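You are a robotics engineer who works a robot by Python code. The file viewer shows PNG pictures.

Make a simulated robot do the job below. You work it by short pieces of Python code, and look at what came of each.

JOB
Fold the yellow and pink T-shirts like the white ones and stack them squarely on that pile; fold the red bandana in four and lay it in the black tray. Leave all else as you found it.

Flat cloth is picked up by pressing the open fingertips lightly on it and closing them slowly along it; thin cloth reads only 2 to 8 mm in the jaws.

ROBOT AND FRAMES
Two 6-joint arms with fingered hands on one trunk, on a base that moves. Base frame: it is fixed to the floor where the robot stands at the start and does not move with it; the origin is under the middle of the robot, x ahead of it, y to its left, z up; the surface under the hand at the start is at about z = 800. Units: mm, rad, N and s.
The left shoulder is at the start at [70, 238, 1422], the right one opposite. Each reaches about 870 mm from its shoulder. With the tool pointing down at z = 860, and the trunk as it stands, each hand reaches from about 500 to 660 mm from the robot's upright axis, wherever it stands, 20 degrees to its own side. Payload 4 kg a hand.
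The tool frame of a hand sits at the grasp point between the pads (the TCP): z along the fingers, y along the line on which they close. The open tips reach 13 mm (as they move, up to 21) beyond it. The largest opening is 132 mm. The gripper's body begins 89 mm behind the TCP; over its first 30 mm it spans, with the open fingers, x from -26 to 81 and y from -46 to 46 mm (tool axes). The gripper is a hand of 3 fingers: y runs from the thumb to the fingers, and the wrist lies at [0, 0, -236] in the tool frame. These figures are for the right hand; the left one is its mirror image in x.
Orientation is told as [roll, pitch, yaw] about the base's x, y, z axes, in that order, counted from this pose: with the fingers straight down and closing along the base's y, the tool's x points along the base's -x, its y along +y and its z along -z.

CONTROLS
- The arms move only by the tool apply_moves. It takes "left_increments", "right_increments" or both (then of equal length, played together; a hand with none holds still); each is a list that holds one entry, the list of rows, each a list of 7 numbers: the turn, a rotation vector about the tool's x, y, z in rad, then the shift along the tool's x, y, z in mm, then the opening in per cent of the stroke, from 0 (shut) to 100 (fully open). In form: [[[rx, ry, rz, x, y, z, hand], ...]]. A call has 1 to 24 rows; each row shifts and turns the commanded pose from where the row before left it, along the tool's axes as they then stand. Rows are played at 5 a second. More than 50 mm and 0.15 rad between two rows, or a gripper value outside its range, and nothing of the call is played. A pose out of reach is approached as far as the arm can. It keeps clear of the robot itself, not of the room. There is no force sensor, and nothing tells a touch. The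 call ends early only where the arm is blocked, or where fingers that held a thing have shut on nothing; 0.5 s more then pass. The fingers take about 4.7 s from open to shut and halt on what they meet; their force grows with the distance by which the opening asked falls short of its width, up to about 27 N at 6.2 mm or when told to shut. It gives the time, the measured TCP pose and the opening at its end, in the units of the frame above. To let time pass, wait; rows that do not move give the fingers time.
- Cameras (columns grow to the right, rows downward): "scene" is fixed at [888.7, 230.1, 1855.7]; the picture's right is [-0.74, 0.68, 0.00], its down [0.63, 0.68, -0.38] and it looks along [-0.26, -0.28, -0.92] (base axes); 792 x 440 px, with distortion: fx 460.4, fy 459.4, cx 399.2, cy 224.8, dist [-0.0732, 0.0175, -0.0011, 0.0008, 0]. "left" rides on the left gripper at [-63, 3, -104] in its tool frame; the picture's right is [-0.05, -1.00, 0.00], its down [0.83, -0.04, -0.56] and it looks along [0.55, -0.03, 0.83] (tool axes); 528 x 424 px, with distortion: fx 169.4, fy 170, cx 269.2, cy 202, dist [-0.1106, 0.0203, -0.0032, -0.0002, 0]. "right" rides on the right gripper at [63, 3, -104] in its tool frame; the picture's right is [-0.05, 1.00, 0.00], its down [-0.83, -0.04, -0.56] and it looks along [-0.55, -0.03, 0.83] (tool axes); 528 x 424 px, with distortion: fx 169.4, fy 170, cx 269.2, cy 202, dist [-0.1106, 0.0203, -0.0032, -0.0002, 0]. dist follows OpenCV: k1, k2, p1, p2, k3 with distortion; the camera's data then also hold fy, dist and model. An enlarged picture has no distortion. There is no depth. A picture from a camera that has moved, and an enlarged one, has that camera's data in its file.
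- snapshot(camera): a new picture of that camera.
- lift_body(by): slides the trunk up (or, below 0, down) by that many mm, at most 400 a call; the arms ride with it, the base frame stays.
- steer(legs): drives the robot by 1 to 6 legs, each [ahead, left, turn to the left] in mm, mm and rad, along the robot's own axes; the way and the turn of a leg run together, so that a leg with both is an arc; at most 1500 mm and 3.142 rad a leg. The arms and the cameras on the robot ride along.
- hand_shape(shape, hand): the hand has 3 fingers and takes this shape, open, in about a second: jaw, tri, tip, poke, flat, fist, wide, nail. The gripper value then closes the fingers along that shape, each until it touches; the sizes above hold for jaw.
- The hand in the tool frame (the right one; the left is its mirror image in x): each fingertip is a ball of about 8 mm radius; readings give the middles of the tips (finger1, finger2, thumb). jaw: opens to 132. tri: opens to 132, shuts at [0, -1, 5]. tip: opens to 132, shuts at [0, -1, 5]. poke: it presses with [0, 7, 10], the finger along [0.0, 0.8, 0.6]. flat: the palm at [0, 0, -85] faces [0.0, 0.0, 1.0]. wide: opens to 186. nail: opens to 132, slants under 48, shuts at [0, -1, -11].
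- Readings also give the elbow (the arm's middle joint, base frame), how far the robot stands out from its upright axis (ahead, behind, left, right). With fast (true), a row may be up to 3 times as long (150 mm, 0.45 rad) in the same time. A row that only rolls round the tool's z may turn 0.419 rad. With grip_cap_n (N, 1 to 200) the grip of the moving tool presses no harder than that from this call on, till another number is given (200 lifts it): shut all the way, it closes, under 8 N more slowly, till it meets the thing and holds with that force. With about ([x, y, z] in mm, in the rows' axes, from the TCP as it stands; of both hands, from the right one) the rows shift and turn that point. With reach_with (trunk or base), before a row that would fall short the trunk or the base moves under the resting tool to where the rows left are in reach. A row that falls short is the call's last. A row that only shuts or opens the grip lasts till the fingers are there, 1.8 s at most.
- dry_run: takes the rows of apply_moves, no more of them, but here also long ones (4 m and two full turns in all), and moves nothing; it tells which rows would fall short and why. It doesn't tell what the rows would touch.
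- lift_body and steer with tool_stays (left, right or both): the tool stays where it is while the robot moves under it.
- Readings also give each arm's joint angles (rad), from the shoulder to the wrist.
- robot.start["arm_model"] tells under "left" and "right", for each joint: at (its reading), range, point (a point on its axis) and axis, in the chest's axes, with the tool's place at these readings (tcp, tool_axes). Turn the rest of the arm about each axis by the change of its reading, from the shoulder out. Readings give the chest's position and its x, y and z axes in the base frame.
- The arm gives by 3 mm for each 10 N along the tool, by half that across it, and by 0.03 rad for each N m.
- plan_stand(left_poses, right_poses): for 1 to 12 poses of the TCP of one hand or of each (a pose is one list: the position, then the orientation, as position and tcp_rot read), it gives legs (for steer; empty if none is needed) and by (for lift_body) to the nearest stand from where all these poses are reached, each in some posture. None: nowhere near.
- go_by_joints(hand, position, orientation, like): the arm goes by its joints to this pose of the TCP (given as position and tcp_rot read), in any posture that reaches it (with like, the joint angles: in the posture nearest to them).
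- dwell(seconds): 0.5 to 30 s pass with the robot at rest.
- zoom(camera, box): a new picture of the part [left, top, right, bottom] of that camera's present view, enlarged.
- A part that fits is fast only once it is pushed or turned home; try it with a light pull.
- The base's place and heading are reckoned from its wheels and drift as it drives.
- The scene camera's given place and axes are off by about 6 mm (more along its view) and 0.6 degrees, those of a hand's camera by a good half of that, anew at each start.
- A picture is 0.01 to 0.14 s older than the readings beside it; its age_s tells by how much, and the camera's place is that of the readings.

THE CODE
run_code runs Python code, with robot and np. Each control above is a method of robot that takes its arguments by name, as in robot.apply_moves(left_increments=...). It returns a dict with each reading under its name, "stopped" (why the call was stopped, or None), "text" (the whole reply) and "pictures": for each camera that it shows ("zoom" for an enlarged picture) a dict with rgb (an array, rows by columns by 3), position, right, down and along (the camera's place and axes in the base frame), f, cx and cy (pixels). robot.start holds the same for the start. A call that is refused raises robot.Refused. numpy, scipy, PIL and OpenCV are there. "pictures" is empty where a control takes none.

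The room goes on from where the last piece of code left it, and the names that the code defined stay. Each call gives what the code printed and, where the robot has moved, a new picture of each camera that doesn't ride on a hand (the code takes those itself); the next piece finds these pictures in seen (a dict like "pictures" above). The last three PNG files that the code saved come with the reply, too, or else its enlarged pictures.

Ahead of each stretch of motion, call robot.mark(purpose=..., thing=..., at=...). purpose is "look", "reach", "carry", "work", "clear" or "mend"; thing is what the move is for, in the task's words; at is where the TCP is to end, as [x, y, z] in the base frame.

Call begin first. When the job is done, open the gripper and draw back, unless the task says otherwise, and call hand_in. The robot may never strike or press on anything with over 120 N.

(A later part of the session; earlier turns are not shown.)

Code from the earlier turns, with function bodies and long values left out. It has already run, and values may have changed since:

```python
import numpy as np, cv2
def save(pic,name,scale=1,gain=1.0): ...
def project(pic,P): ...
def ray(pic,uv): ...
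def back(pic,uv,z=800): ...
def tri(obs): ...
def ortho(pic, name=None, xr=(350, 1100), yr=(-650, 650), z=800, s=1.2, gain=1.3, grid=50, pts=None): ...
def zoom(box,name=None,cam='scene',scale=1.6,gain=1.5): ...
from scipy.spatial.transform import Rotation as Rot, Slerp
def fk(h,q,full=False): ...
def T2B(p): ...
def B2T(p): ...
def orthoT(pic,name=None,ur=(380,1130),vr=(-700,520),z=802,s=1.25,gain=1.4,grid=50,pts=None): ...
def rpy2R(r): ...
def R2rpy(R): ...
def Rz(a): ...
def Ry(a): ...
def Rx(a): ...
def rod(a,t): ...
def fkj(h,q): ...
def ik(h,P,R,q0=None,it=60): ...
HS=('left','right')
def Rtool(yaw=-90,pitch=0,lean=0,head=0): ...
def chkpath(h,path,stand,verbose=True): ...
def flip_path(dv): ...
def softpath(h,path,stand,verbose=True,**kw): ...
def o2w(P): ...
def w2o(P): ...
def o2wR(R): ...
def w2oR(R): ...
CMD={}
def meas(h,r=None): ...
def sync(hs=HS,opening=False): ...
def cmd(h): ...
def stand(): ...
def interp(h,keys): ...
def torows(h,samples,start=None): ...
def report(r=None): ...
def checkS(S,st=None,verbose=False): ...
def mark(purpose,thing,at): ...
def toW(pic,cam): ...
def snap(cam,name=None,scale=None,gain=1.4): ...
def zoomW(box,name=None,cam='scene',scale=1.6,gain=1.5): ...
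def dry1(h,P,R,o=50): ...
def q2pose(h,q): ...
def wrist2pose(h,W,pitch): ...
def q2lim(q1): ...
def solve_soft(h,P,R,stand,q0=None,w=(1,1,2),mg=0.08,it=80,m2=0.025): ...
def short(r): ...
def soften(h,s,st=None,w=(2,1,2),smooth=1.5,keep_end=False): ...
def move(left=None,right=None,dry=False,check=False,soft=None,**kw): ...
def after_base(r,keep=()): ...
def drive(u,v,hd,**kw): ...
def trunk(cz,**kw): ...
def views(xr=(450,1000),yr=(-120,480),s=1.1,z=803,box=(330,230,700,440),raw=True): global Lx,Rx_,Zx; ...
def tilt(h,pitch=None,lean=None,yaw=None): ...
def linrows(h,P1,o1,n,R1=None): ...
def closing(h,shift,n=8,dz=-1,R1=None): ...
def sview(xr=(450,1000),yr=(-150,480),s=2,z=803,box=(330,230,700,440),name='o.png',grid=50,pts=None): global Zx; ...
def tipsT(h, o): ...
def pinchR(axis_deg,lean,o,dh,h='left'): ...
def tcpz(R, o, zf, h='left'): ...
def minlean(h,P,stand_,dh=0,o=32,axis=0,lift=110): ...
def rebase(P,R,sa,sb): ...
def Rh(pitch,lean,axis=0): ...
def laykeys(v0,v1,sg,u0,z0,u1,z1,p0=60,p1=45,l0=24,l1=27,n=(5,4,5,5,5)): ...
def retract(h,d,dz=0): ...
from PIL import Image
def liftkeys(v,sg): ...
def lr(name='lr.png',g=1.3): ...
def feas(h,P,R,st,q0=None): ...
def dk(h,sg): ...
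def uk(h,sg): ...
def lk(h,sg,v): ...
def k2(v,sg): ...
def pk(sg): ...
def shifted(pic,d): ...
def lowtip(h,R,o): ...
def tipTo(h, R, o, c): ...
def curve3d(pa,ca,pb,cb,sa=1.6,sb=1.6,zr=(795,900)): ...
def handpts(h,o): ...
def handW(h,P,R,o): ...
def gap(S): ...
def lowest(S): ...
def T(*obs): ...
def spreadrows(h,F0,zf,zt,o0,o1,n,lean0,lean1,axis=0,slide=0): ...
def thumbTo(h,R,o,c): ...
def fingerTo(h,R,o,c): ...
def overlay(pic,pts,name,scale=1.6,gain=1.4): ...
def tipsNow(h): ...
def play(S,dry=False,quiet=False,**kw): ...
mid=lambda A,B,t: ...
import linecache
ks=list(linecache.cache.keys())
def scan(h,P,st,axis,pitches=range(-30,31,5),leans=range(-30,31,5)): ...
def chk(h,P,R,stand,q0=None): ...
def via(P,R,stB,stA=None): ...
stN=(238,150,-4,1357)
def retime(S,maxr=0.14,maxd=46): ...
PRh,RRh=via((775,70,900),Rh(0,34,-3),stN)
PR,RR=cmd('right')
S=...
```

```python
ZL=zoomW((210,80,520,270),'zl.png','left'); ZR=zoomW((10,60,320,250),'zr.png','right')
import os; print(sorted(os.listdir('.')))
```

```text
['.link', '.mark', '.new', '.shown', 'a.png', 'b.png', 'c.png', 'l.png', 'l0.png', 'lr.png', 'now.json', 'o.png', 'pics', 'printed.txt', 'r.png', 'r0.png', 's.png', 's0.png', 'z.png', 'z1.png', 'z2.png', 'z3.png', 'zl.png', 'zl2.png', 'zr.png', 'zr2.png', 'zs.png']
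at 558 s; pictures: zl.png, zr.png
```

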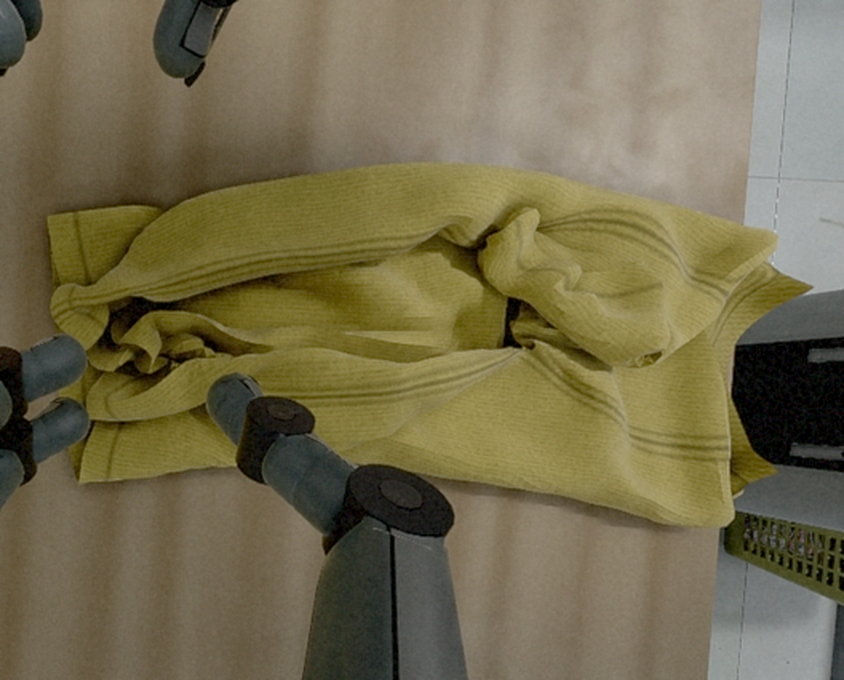

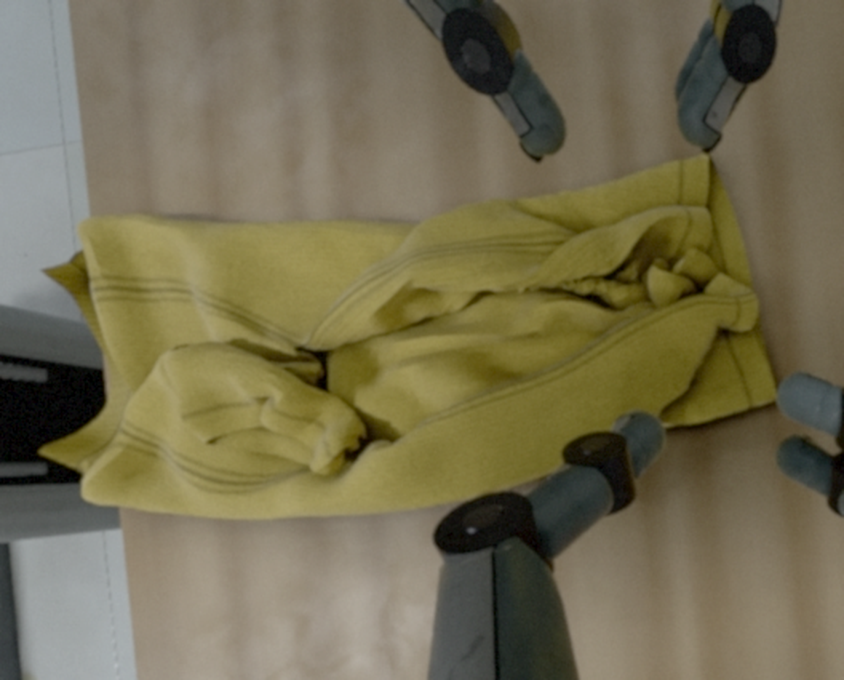

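```python
print('hem R corner');T((ZL,(48,215)),(ZR,(776,403)))
print('hem L corner');T((ZL,(80,483)),(ZR,(707,154)))
print('left armpit');T((ZL,(527,347)),(ZR,(305,347)))
print('sleeve tip');T((ZL,(530,210)),(ZR,(322,473)))
print('R collar tip');T((ZL,(812,287)),(ZR,(40,453)))
print('L collar tip');T((ZL,(777,472)),(ZR,(43,271)))
print('R shoulder');T((ZL,(775,238)),(ZR,(84,497)))
print('L shoulder');T((ZL,(730,522)),(ZR,(82,220)))
print('right seam')
curve3d(ZL,[(100,297),(160,283),(250,262),(350,252),(430,240)],ZR,[(400,438),(440,412),(500,388),(560,366),(610,335),(660,306),(700,298),(750,297)])
print('left seam')
curve3d(ZL,[(330,415),(400,400),(470,372)],ZR,[(305,342),(340,300),(390,262),(450,246),(520,240),(570,238)])
```

```text
hem R corner
[809.  97. 797.] [[0.3, -0.0], [0.3, -0.1]]
hem L corner
[783. 242. 797.] [[0.2, -0.0], [0.2, -0.1]]
left armpit
[548. 151. 808.] [[-3.2, 0.3], [-3.2, -0.1]]
sleeve tip
[556.  80. 810.] [[-2.7, 0.7], [-2.6, 0.3]]
R collar tip
[386. 106. 807.] [[-3.1, 0.4], [-3.1, 0.1]]
L collar tip
[397. 209. 809.] [[-3.7, -0.3], [-3.8, -0.6]]
R shoulder
[404.  79. 802.] [[-2.7, 0.5], [-2.7, 0.2]]
L shoulder
[415. 240. 804.] [[-4.0, -0.6], [-4.2, -0.9]]
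right seam
[775. 146. 830.] 0.2
[748. 139. 836.] 0.1
[705. 123. 826.] 0.1
[652. 111. 818.] 0.3
[603.  97. 806.] 0.2
left seam
[653. 194. 814.] 0.1
[624. 184. 824.] 0.3
[588. 168. 822.] 0.2
at 558 s; pictures: none, as the robot has not moved
```

```python
import re
pcs={k:v for k,v in globals().items() if isinstance(v,dict) and 'rgb' in v}
last={}
for k in ks:
    s=''.join(linecache.cache[k][2])
    for n in pcs:
        if re.search(r'(^|[\s;,(])'+re.escape(n)+r'\s*=[^=]',s): last[n]=int(k[4:])
print(sorted((v,k) for k,v in last.items()))
```

```text
[(2, 'L0'), (2, 'S0'), (2, 'z1'), (3, 'zb'), (3, 'zw'), (3, 'zy'), (5, 'zc'), (5, 'zw2'), (8, 'zb1'), (8, 'zb2'), (8, 'zb3'), (11, 'pc'), (17, 'L1'), (18, 'L2'), (25, 'L3'), (25, 'R3'), (26, 'Sx'), (31, 'z3'), (49, 'zA'), (49, 'zB'), (86, 'z2'), (118, 'Z2'), (119, 'zl'), (129, 'sc'), (164, 'r'), (166, 'Zx'), (170, 'zr'), (178, 'ZSo'), (185, 'R0'), (185, 'ZS'), (189, 'Lx'), (189, 'Rx_'), (195, 'ZL'), (195, 'ZR'), (199, 'Sc'), (205, 'Lz'), (205, 'Rz_'), (205, 'Zh')]
at 558 s; pictures: none, as the robot has not moved
```

```python
def showp(names,out,w=790):
    ims=[]
    for n in names:
        im=np.clip(255*(pcs[n]['rgb']/255.)**(1/1.5),0,255).astype(np.uint8); im=cv2.resize(im,(w,int(im.shape[0]*w/im.shape[1])),interpolation=cv2.INTER_CUBIC)
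        c=np.zeros((640,w,3),np.uint8); c[:min(640,im.shape[0])]=im[:640]; cv2.putText(c,n,(5,20),0,.7,(255,255,255),2); ims.append(c)
    Image.fromarray(np.vstack([np.hstack(ims[i:i+2]) for i in range(0,len(ims),2)])).save(out)
showp(['z3','zA','zB','z2'],'a.png'); showp(['zy','Z2','zw','zw2'],'b.png')
```

```text
at 558 s; pictures: a.png, b.png
```

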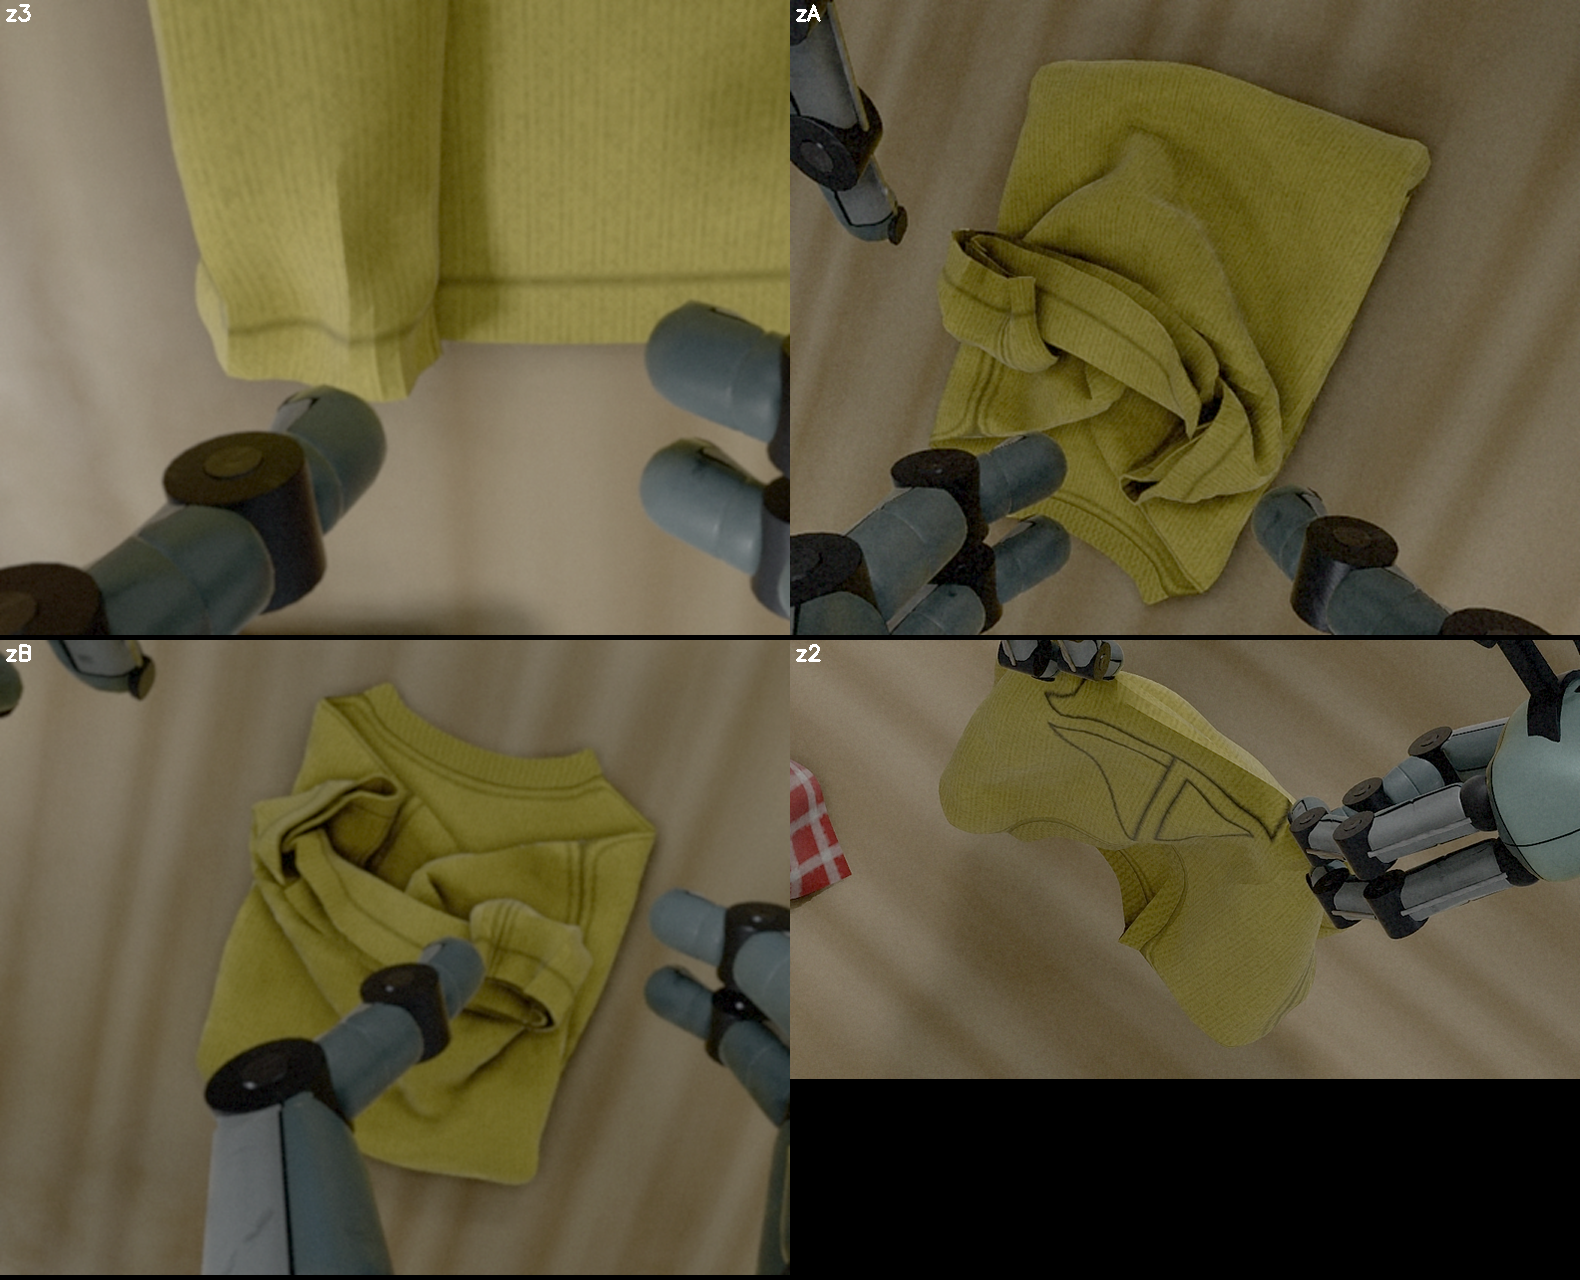

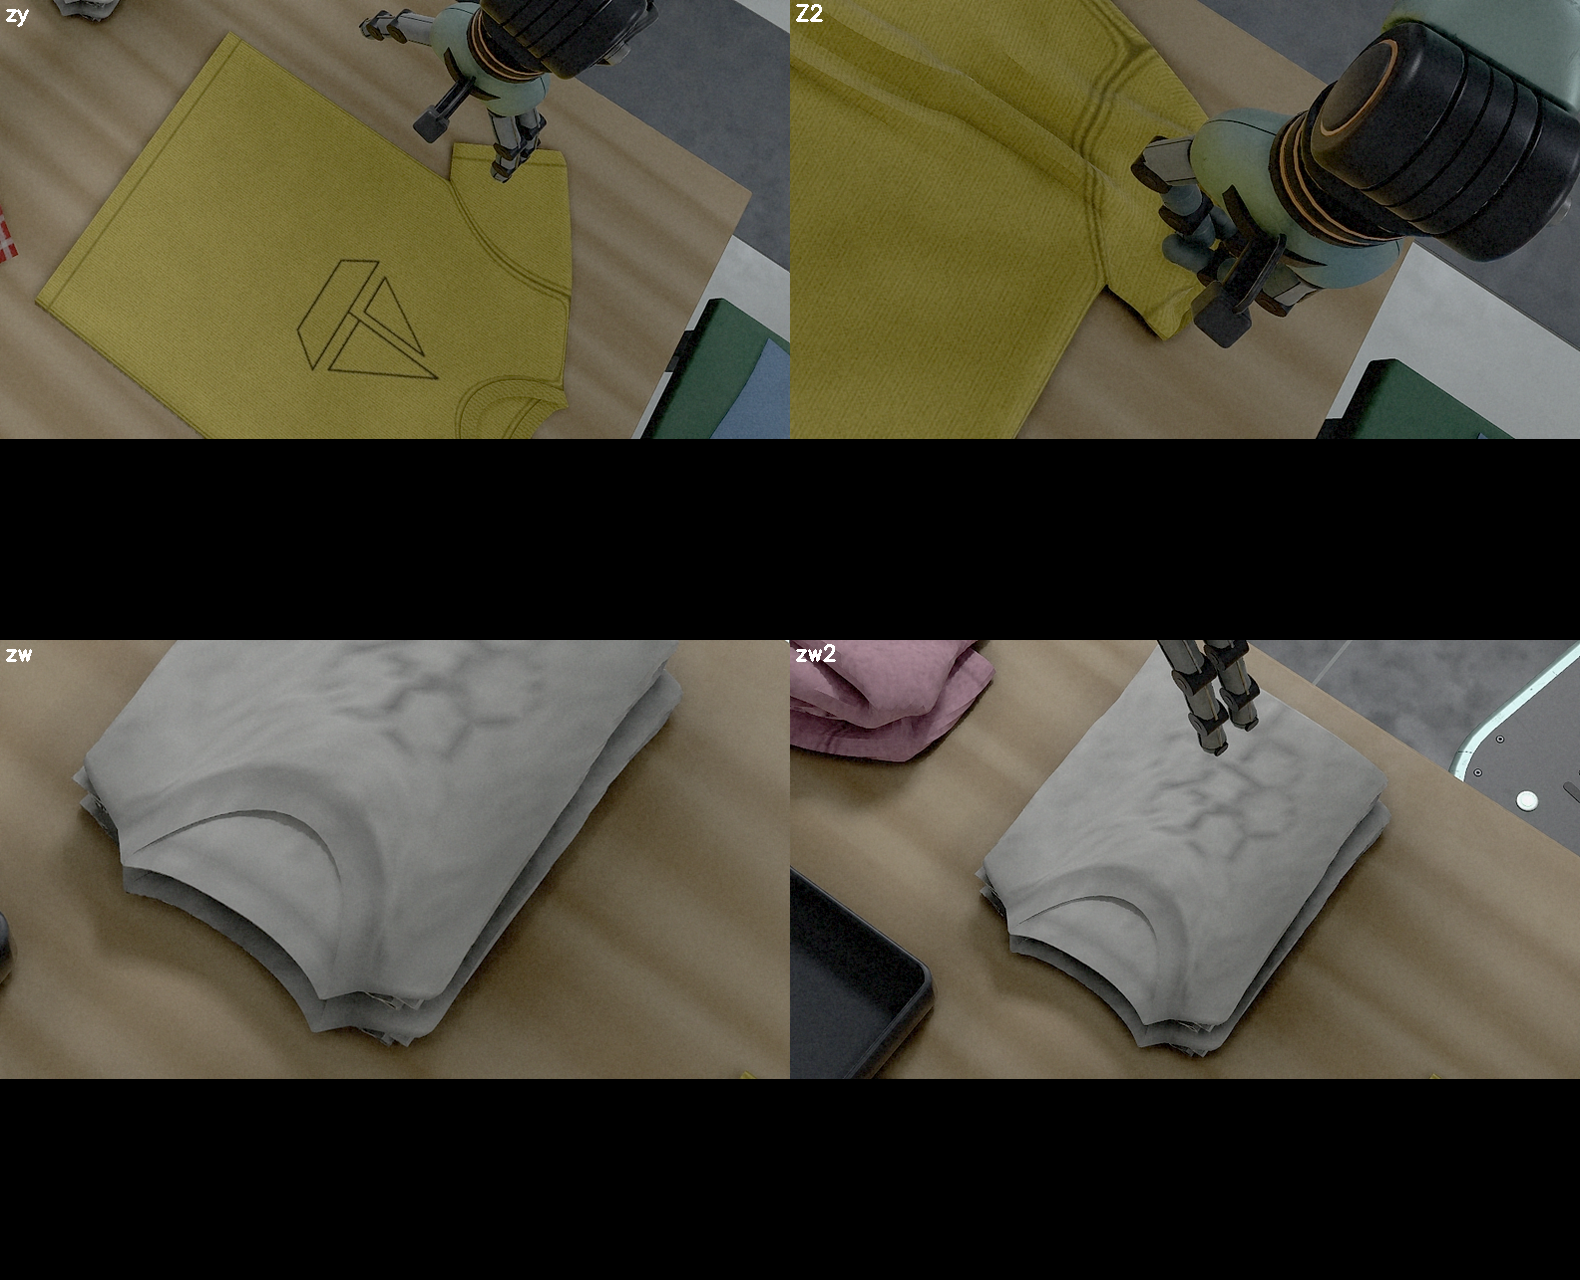

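```python
ZS=zoomW((485,235,565,305),'zs.png','scene'); ZL2=zoomW((370,125,500,225),'zl.png','left'); ZR2=zoomW((20,140,170,260),'zr.png','right')
```

```text
at 558 s; pictures: zs.png, zl.png, zr.png
```

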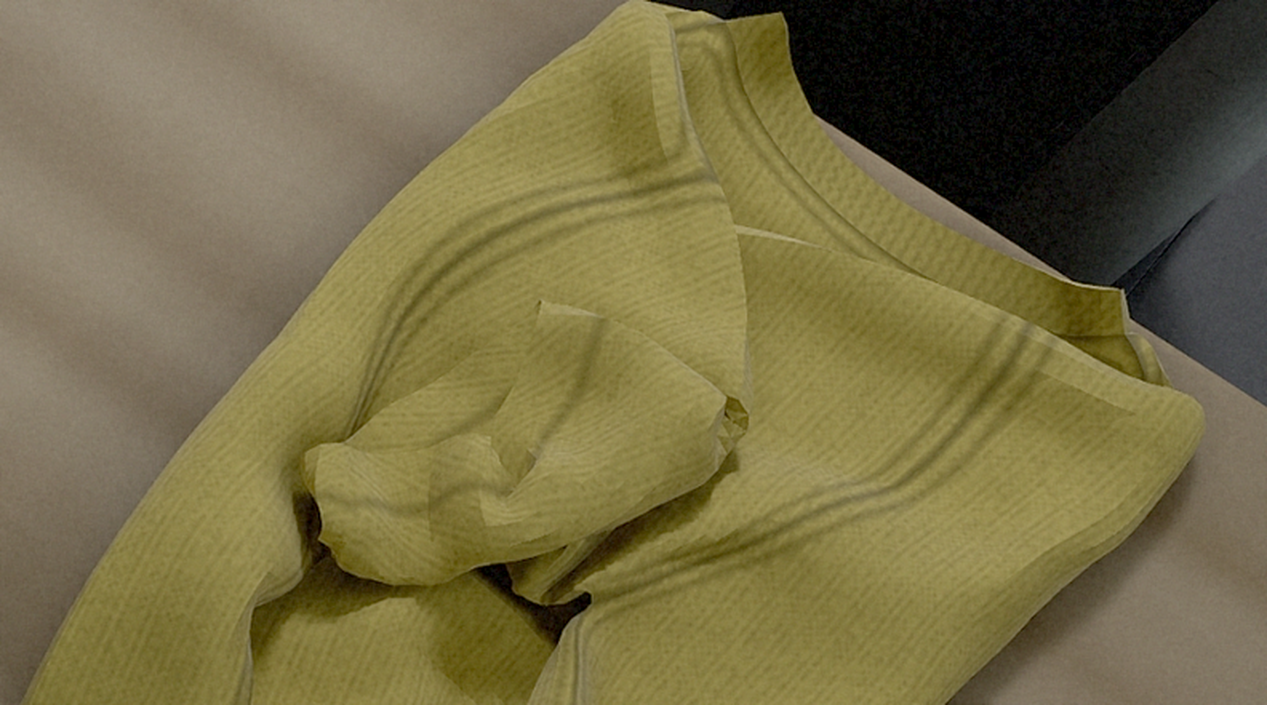

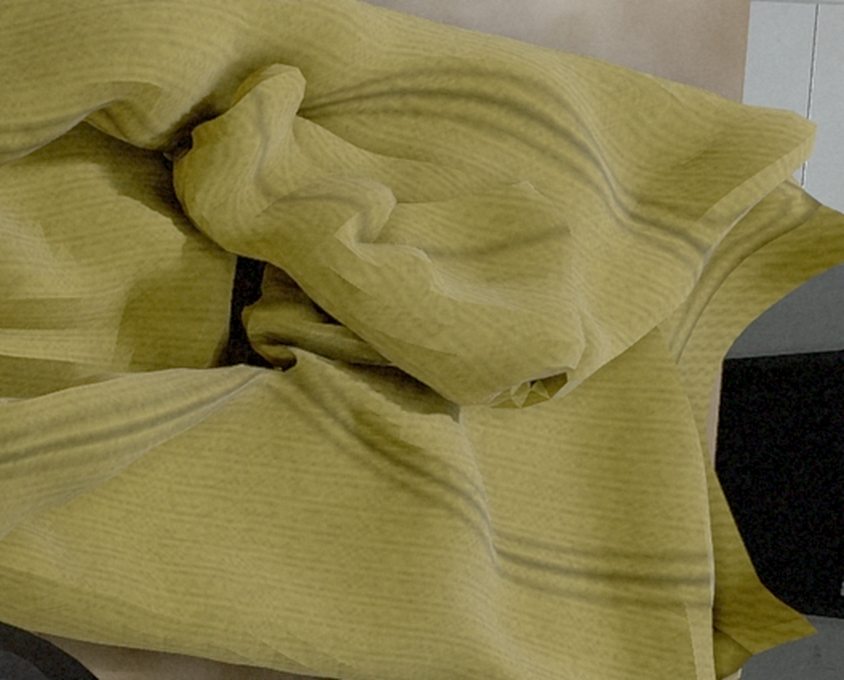

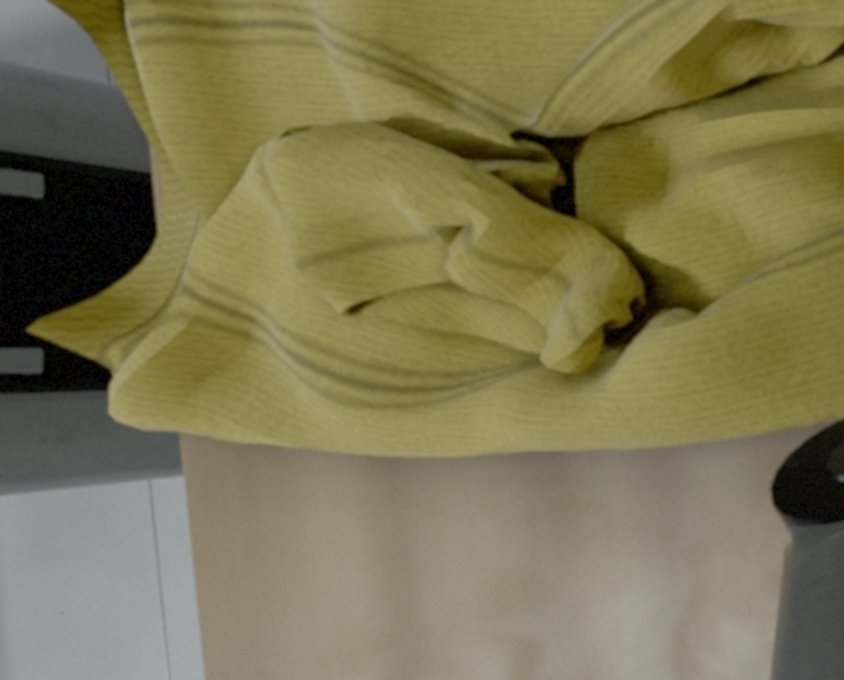

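```python
T((ZL2,(530,183)),(ZR2,(343,314)))
T((ZL2,(530,395)),(ZR2,(296,130)))
T((ZL,(60,290)),(ZR,(750,328)))
res=[]
for hd in (35,45,55,65):
  for u in (230,280):
    for v in (-180,-230,-280,-330):
        st=(u,v,hd,1357)
        a=[l for l in range(0,42,4) if feas('left',(492,135,825),Rh(0,-l,90),st)]
        b=[l for l in range(0,42,4) if feas('right',(772,146,826),Rh(0,l,90),st)]
        if a and b: res.append((a[0]+b[0],st,a[0],b[0]))
res.sort(); print(res[:8])
```

```text
[489. 102. 810.] [[-7.5, 1.2], [-6.5, 0.3]]
[488. 155. 815.] [[-2.7, 0.1], [-2.4, -0.2]]
[798. 138. 804.] [[0.9, -0.1], [0.8, -0.3]]
[]
at 558 s; pictures: none, as the robot has not moved
```

```python
def bestpose(h,P,st,axes,pr=(0,-8,8,-16,16),lr_=(0,-8,8,-16,16,-24,24,-32,32,-40,40),ax0=None):
    out=[]
    for ax in axes:
        for p in pr:
            for l in lr_:
                c=abs(p)*1.5+abs(l)*0.6+(abs(ax-ax0)*0.8 if ax0 is not None else 0)
                out.append((c,p,l,ax))
    out.sort()
    for c,p,l,ax in out:
        if feas(h,P,Rh(p,l,ax),st): return (round(c),p,l,ax)
res=[]
for hd in (35,50,65):
  for u in (230,285):
    for v in (-200,-260,-320):
        st=(u,v,hd,1357)
        a=bestpose('left',(492,135,825),st,(90,),ax0=90); b=bestpose('right',(772,146,826),st,(90,),ax0=90)
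        print(st,a,b)
```

```text
(230, -200, 35, 1357) (24, 0, -40, 90) (24, 16, 0, 90)
(230, -260, 35, 1357) (10, 0, -16, 90) None
(230, -320, 35, 1357) (0, 0, 0, 90) None
(285, -200, 35, 1357) (14, 0, -24, 90) None
(285, -260, 35, 1357) (0, 0, 0, 90) None
(285, -320, 35, 1357) (0, 0, 0, 90) None
(230, -200, 50, 1357) None (0, 0, 0, 90)
(230, -260, 50, 1357) (48, -16, -40, 90) (14, 0, -24, 90)
(230, -320, 50, 1357) (19, 0, -32, 90) None
(285, -200, 50, 1357) (48, -16, -40, 90) (0, 0, 0, 90)
(285, -260, 50, 1357) (24, 0, -40, 90) (5, 0, -8, 90)
(285, -320, 50, 1357) (14, 0, -24, 90) (29, 16, -8, 90)
(230, -200, 65, 1357) None (0, 0, 0, 90)
(230, -260, 65, 1357) None (0, 0, 0, 90)
(230, -320, 65, 1357) None (10, 0, -16, 90)
(285, -200, 65, 1357) None (0, 0, 0, 90)
(285, -260, 65, 1357) None (0, 0, 0, 90)
(285, -320, 65, 1357) None (0, 0, 0, 90)
at 558 s; pictures: none, as the robot has not moved
```

```python
stB=(282,-272,48,1357)
print(bestpose('left',(492,135,825),stB,(90,),ax0=90),bestpose('right',(772,146,826),stB,(90,),ax0=90))
PLh,RLh=via((484,135,892),Rh(0,-30,90),stB); PRh,RRh=via((765,146,895),Rh(0,-14,90),stB)
S=move(left=[(9,PLh,RLh,36/1.32)],right=[(9,PRh,RRh,36/1.32)],soft=True,check=True); print(gap(S),lowest(S))
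mark('mend','yellow T-shirt sleeve and hem corner',(484,135,892))
play(S)
drive(*stB[:3])
views(xr=(350,880),yr=(-60,400),s=1.3,z=815,box=(370,200,660,440))
lr()
```

```text
(19, 0, -32, 90) (12, 8, 0, 90)
left rows 9 max step 14.2 0.096 max dq 0.08 margin (np.float64(0.03), 0, [0.26, -0.13, 0.0, 1.53, 0.43, -1.7, 0.24])
right rows 9 max step 13.5 0.141 max dq 0.14 margin (np.float64(0.03), 7, [0.91, -0.27, 0.0, 0.54, -0.16, -1.49, -0.47])
[89, 97, 106, 117, 130, 144, 157, 167, 175] {'left': [880, 879, 878, 877, 876, 875, 875, 874, 874], 'right': [881, 882, 882, 883, 883, 882, 882, 882, 881]}
l [676.7 250.1 892.2] err [-0.2 -0.2  0.2] rot [-0. -0. -0.] open 34.8 tips [[-12.6, 27.6, 4.8], [12.1, 26.1, 5.6], [-0.4, -26.6, 5.2]]
r [860.4  36.9 894.9] err [ 0.4  0.  -0.1] rot [ 0. -0.  0.] open 35.9 tips [[11.9, 25.3, 4.7], [-11.7, 25.7, 4.5], [0.5, -27.1, 3.4]]
stand [ 232.5  155.8   -3.6 1357.1] t 560.7 stopped None
l [487.4 122.  891.9] err [0. 0. 0.] rot [0. 0. 0.] open 34.8 tips [[-12.6, 27.6, 4.8], [12.1, 26.1, 5.6], [-0.4, -26.6, 5.2]]
r [768.8 128.9 894.8] err [0. 0. 0.] rot [0. 0. 0.] open 35.9 tips [[11.9, 25.3, 4.7], [-11.7, 25.7, 4.5], [0.5, -27.1, 3.4]]
stand [ 287.  -284.1   46.8 1357.1] t 563.5 stopped None
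at 564 s; pictures: scene, z1.png, o.png, lr.png
```

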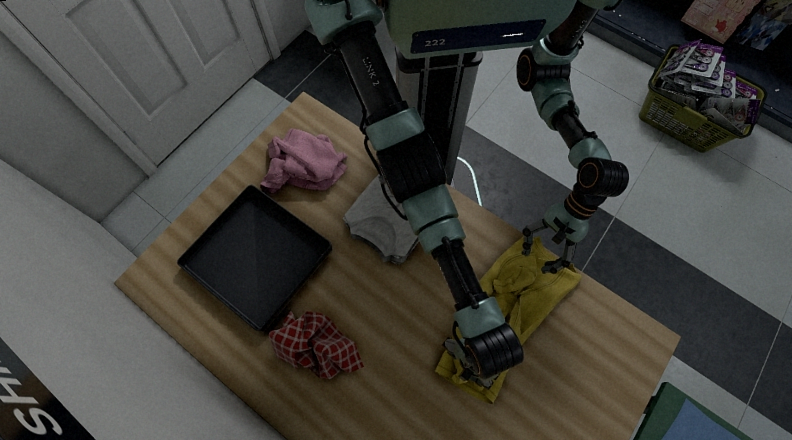

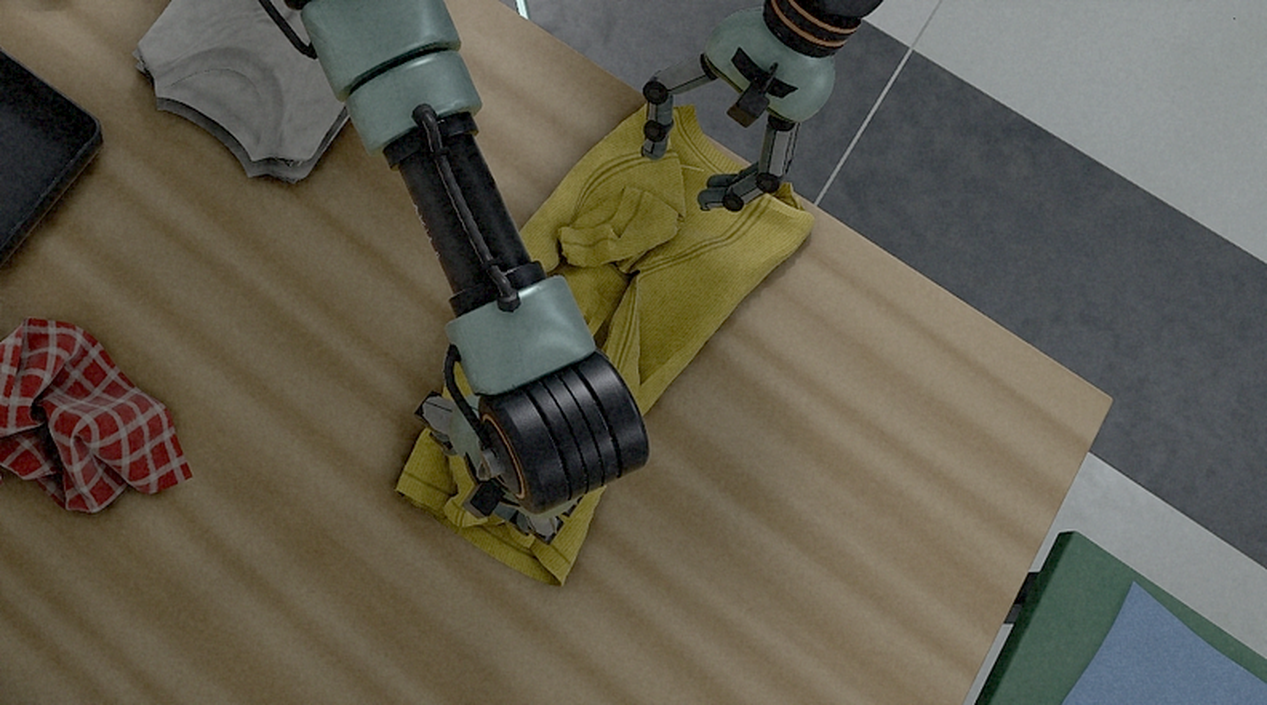

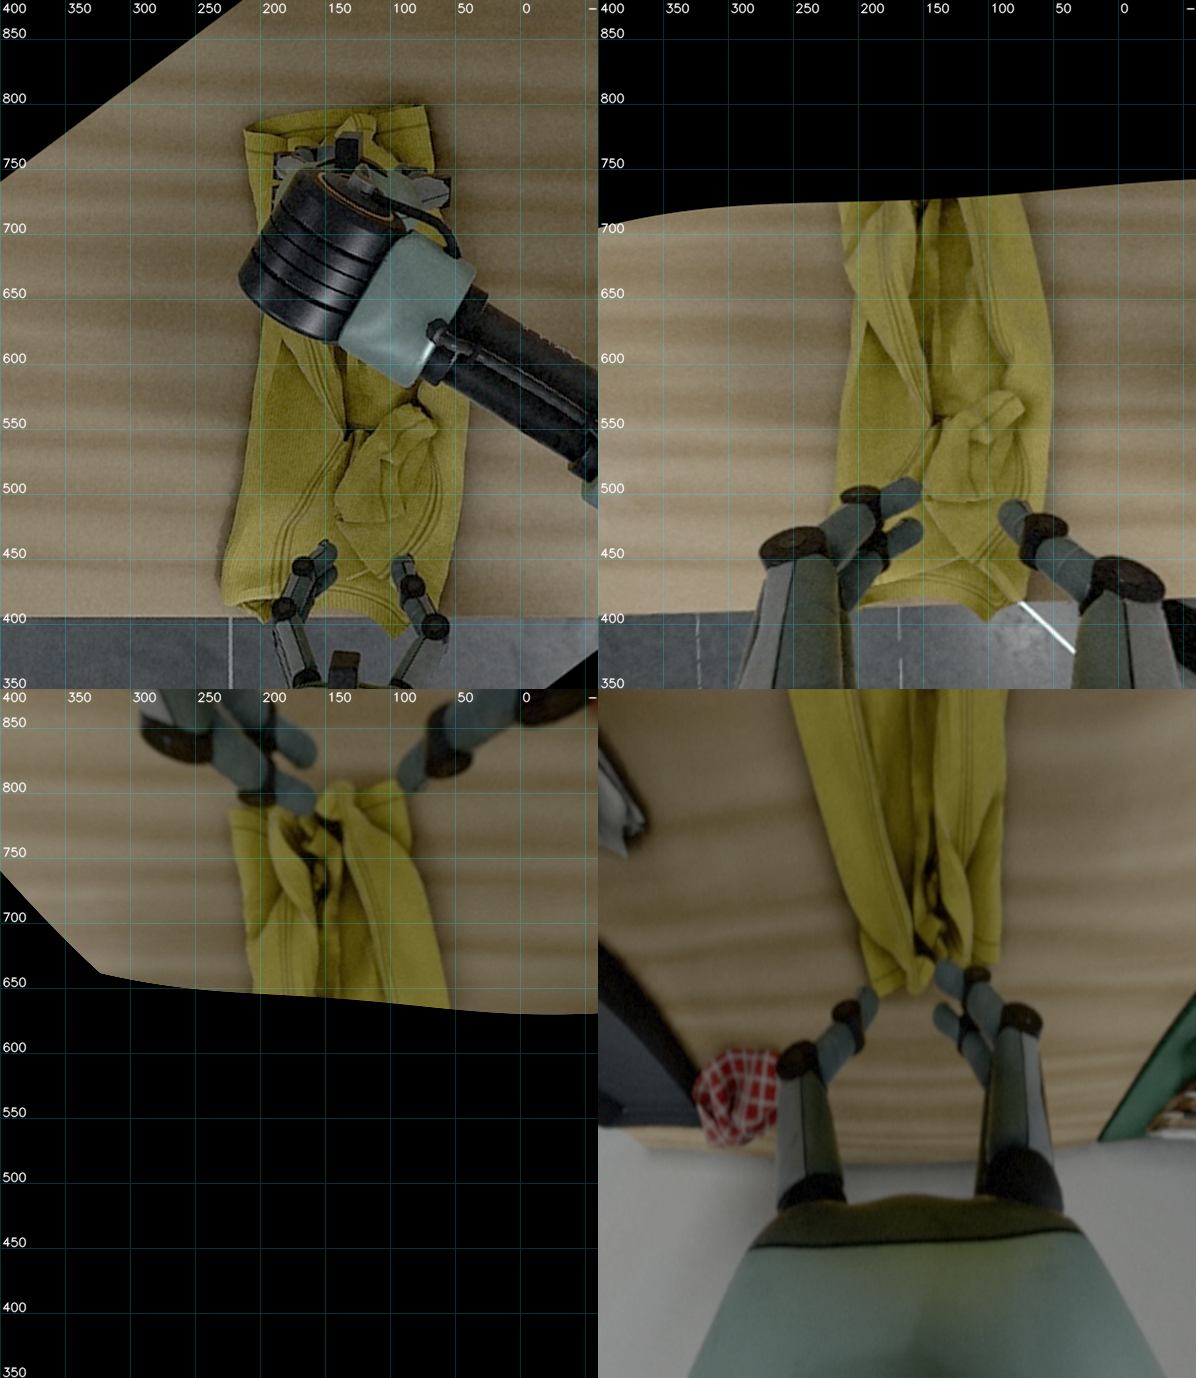

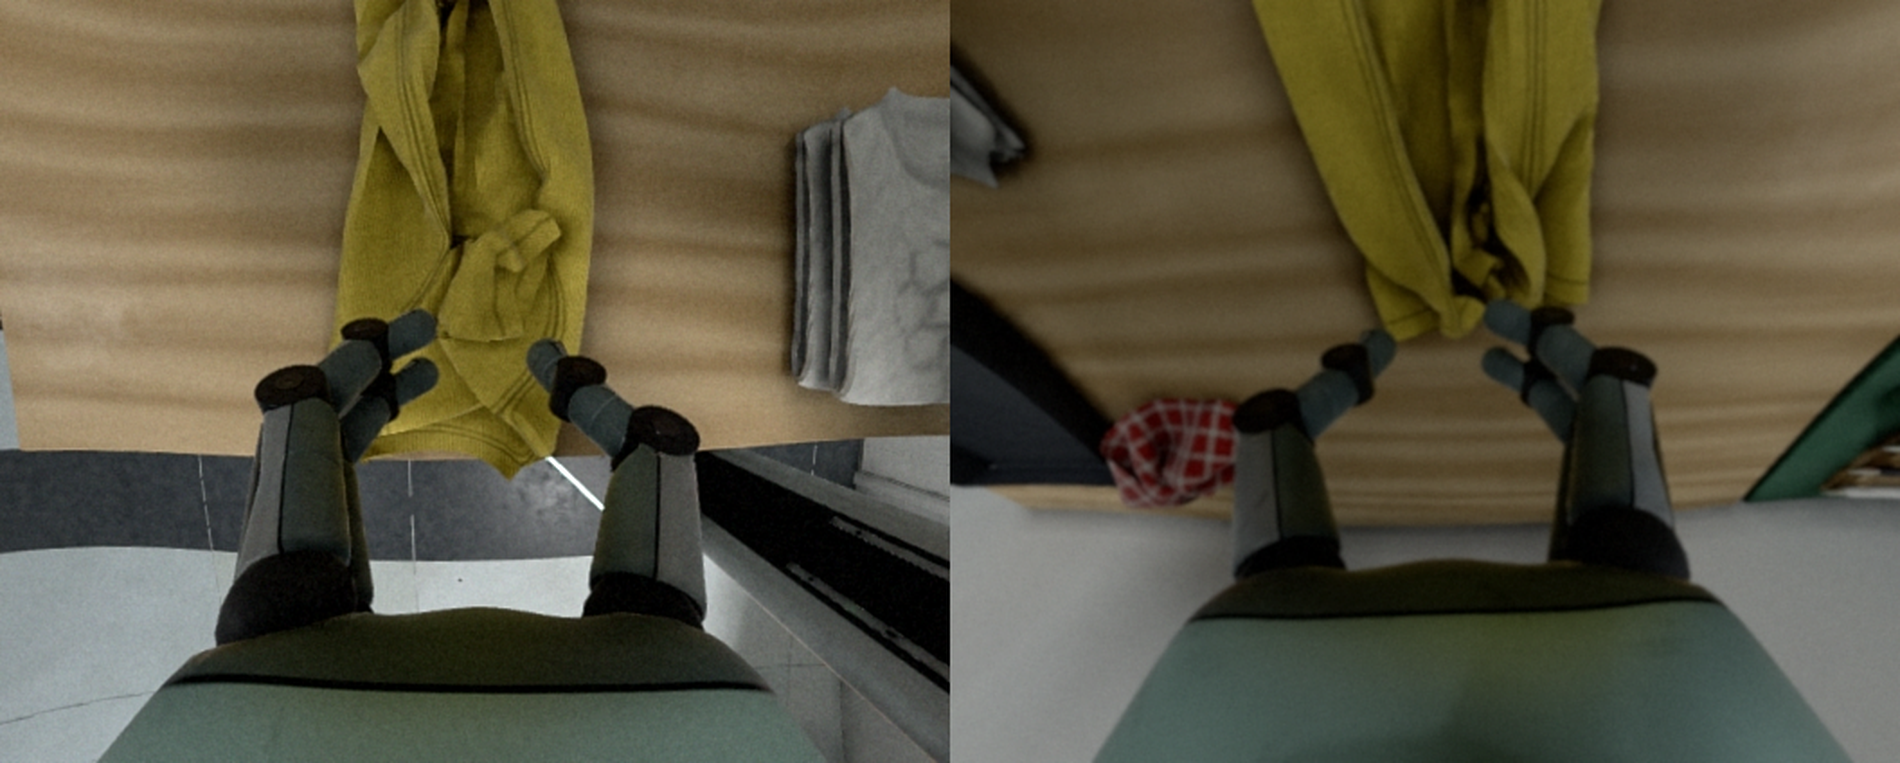

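```python
ZL=zoomW((205,90,345,230),'zl.png','left'); ZR=zoomW((205,90,345,230),'zr.png','right')
RLg,p=pinchR(90,-28,28,0); PLg=thumbTo('left',RLg,28,(506,80,808)); tl=PLg+tipsT('left',28)@RLg.T; print(p,tl.round())
RRg=Rh(4,-10,92); PRg=fingerTo('right',RRg,28,(764,157,817)); tr=PRg+tipsT('right',28)@RRg.T; print(tr.round())
print(feas('left',PLg,RLg,stand()),feas('right',PRg,RRg,stand()))
overlay(ZL,tl,'zl.png'); overlay(ZR,tr,'zr.png')
```

```text
8.808963641065091 [[496. 125. 816.]
 [517. 124. 827.]
 [506.  80. 816.]]
[[764. 157. 825.]
 [788. 158. 829.]
 [777. 112. 825.]]
False False
at 564 s; pictures: zl.png, zr.png
```

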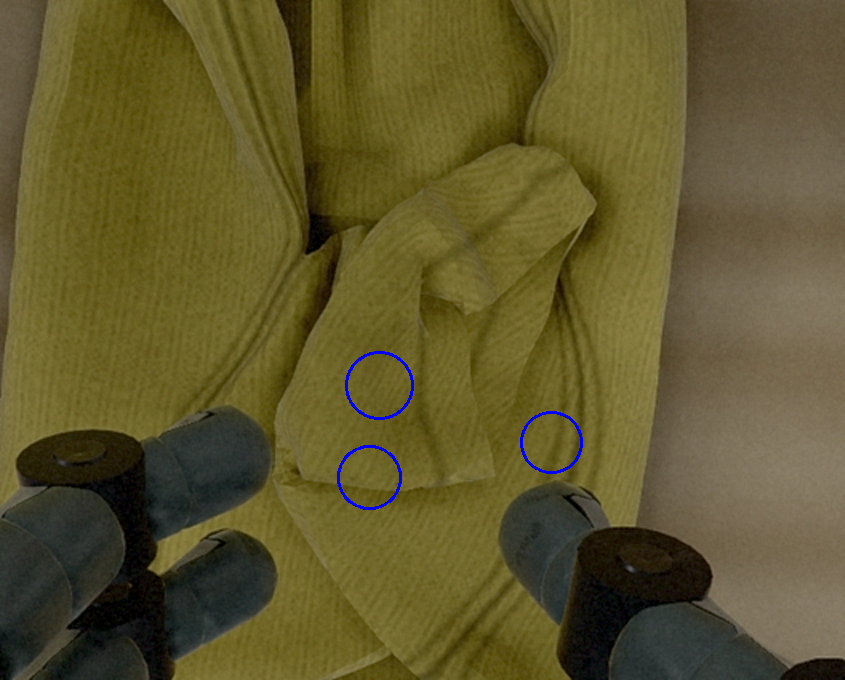

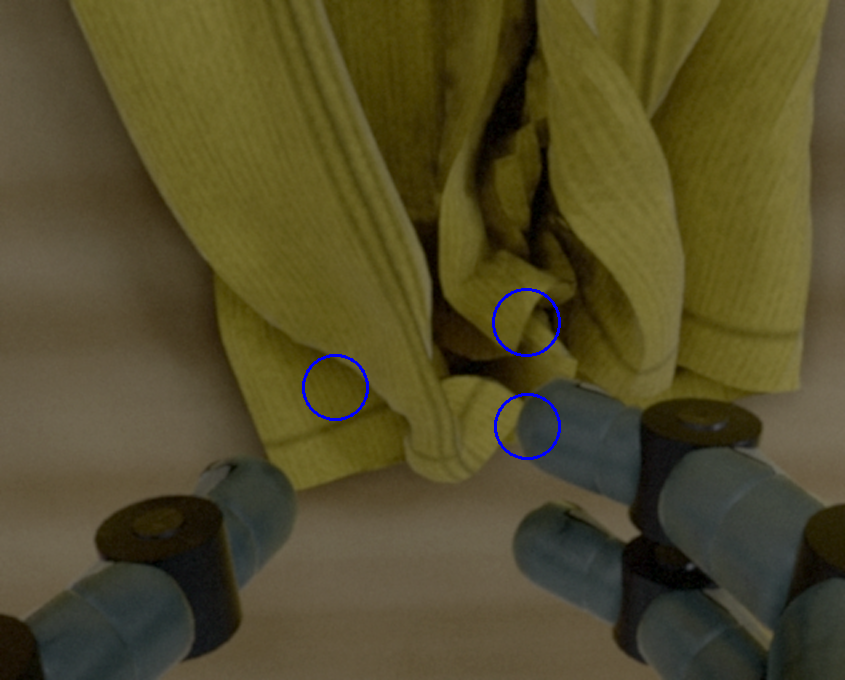

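```python
s0=stand()
for dv,dh,cz in ((0,0,1357),(0,0,1320),(0,0,1290),(15,0,1357),(15,0,1325),(15,-3,1325),(30,-2,1340)):
    st=(s0[0],s0[1]+dv,s0[2]+dh,cz)
    a=[l for l in range(16,50,2) if feas('left',thumbTo('left',pinchR(90,-l,28,0)[0],28,(510,84,808)),pinchR(90,-l,28,0)[0],st)]
    b=[(p,l) for p in (0,6,12) for l in (0,-6,-12,-18,-24) if feas('right',fingerTo('right',Rh(p,l,92),28,(772,162,817)),Rh(p,l,92),st)]
    print(np.round(st),a[:1],b[:5])
```

```text
[ 287. -284.   47. 1357.] [44] []
[ 287. -284.   47. 1320.] [46] [(12, 0)]
[ 287. -284.   47. 1290.] [48] [(6, 0), (12, 0)]
[ 287. -269.   47. 1357.] [48] [(12, 0)]
[ 287. -269.   47. 1325.] [] [(6, 0), (12, 0)]
[ 287. -269.   44. 1325.] [44] []
[ 287. -254.   45. 1340.] [] [(6, 0)]
at 564 s; pictures: none, as the robot has not moved
```

```python
RLg,p=pinchR(88,-44,28,-2); PLg=thumbTo('left',RLg,28,(512,84,809)); tl=PLg+tipsT('left',28)@RLg.T; print(p,tl.round())
RRg=Rh(11,0,92); PRg=fingerTo('right',RRg,28,(772,163,820)); tr=PRg+tipsT('right',28)@RRg.T; print(tr.round())
st=(s0[0],s0[1],s0[2],1312); print(feas('left',PLg,RLg,st),feas('right',PRg,RRg,st))
S=move(left=[(6,PLg+[0,0,45],RLg,28/1.32)],right=[(6,PRg+[0,0,45],RRg,28/1.32)],soft=True,check=True); print(lowest(S))
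mark('mend','yellow T-shirt sleeve and hem corner',PLg)
play(S); trunk(1312)
for h in HS: print(np.round(tipsNow(h)-[0,0,8],1).tolist())
Lx=snap('left');Rx_=snap('right');lr()
```

```text
9.343937264390345 [[506. 130. 815.]
 [523. 127. 831.]
 [512.  84. 817.]]
[[772. 163. 828.]
 [796. 164. 828.]
 [786. 119. 821.]]
True True
left rows 6 max step 7.9 0.063 max dq 0.09 margin (np.float64(0.04), 5, [-0.34, -0.12, 0.0, 1.97, 0.45, -1.07, 0.47])
right rows 6 max step 6.2 0.05 max dq 0.07 margin (np.float64(0.03), 1, [0.92, -0.27, 0.0, 0.5, -0.14, -1.42, -0.52])
{'left': [871, 867, 863, 858, 854, 852], 'right': [879, 875, 869, 864, 859, 857]}
l [510.8 104.1 868.4] err [ 0.5 -2.   0.2] rot [ 0.  0. -0.] open 29.7 tips [[-12.0, 21.8, 5.1], [12.1, 22.3, 5.1], [-1.0, -23.1, 4.6]]
r [785.7 138.7 873.8] err [ 0.9 -1.9  0. ] rot [ 0. -0.  0.] open 27.0 tips [[11.8, 21.7, 6.1], [-13.2, 21.9, 5.0], [-0.6, -23.5, 3.6]]
stand [ 287.2 -284.3   46.8 1357.1] t 565.2 stopped None
l [510.6 104.8 824.3] err [0. 0. 0.] rot [0. 0. 0.] open 27.3 tips [[-12.0, 21.8, 5.1], [11.3, 22.3, 5.0], [-0.2, -23.1, 4.8]]
r [785.5 138.9 829.6] err [0. 0. 0.] rot [0. 0. 0.] open 27.0 tips [[11.8, 21.7, 6.1], [-13.2, 21.9, 5.0], [-0.6, -23.5, 3.6]]
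stand [ 287.2 -284.2   46.8 1311.8] t 566.3 stopped None
[[523.5, 125.1, 824.5], [506.7, 128.9, 808.7], [513.3, 82.5, 809.2]]
[[772.9, 160.9, 819.7], [797.9, 161.8, 820.9], [786.9, 116.5, 813.6]]
at 566 s; pictures: scene, lr.png
```

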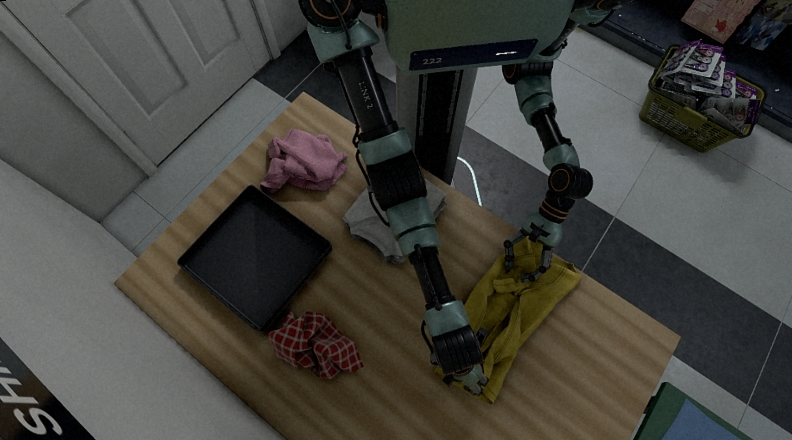

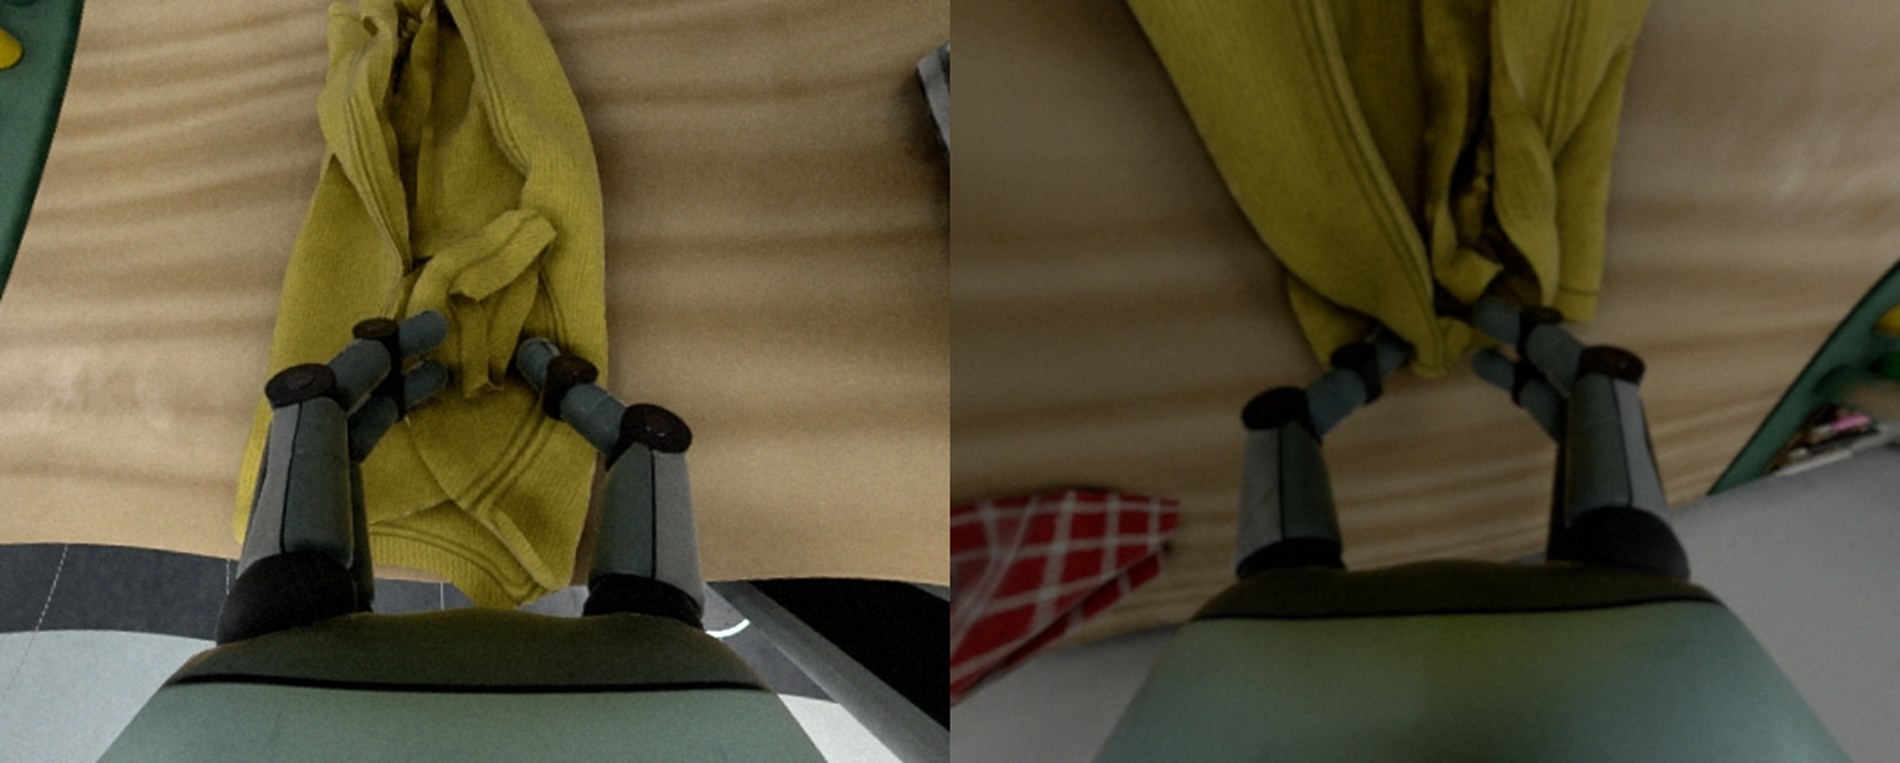

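```python
S={'left':closing('left',(0,2),8,dz=0),'right':closing('right',(0,0),8,dz=-1)}
play(S)
Lx=snap('left');Rx_=snap('right');lr()
```

```text
l [510.6 105.9 824.7] err [ 0.  -0.9  0.4] rot [-0.  0. -0.] open 8.1 tips [[-12.1, 6.9, 3.5], [12.0, 8.0, 2.9], [0.5, -5.2, 1.5]]
r [785.7 139.3 828.2] err [ 0.2  0.5 -0.4] rot [0. 0. 0.] open 3.5 tips [[11.3, 7.0, 3.6], [-11.8, 5.3, 3.5], [0.7, -4.3, 0.5]]
stand [ 287.2 -284.3   46.8 1311.8] t 569.1 stopped None
at 569 s; pictures: scene, lr.png
```

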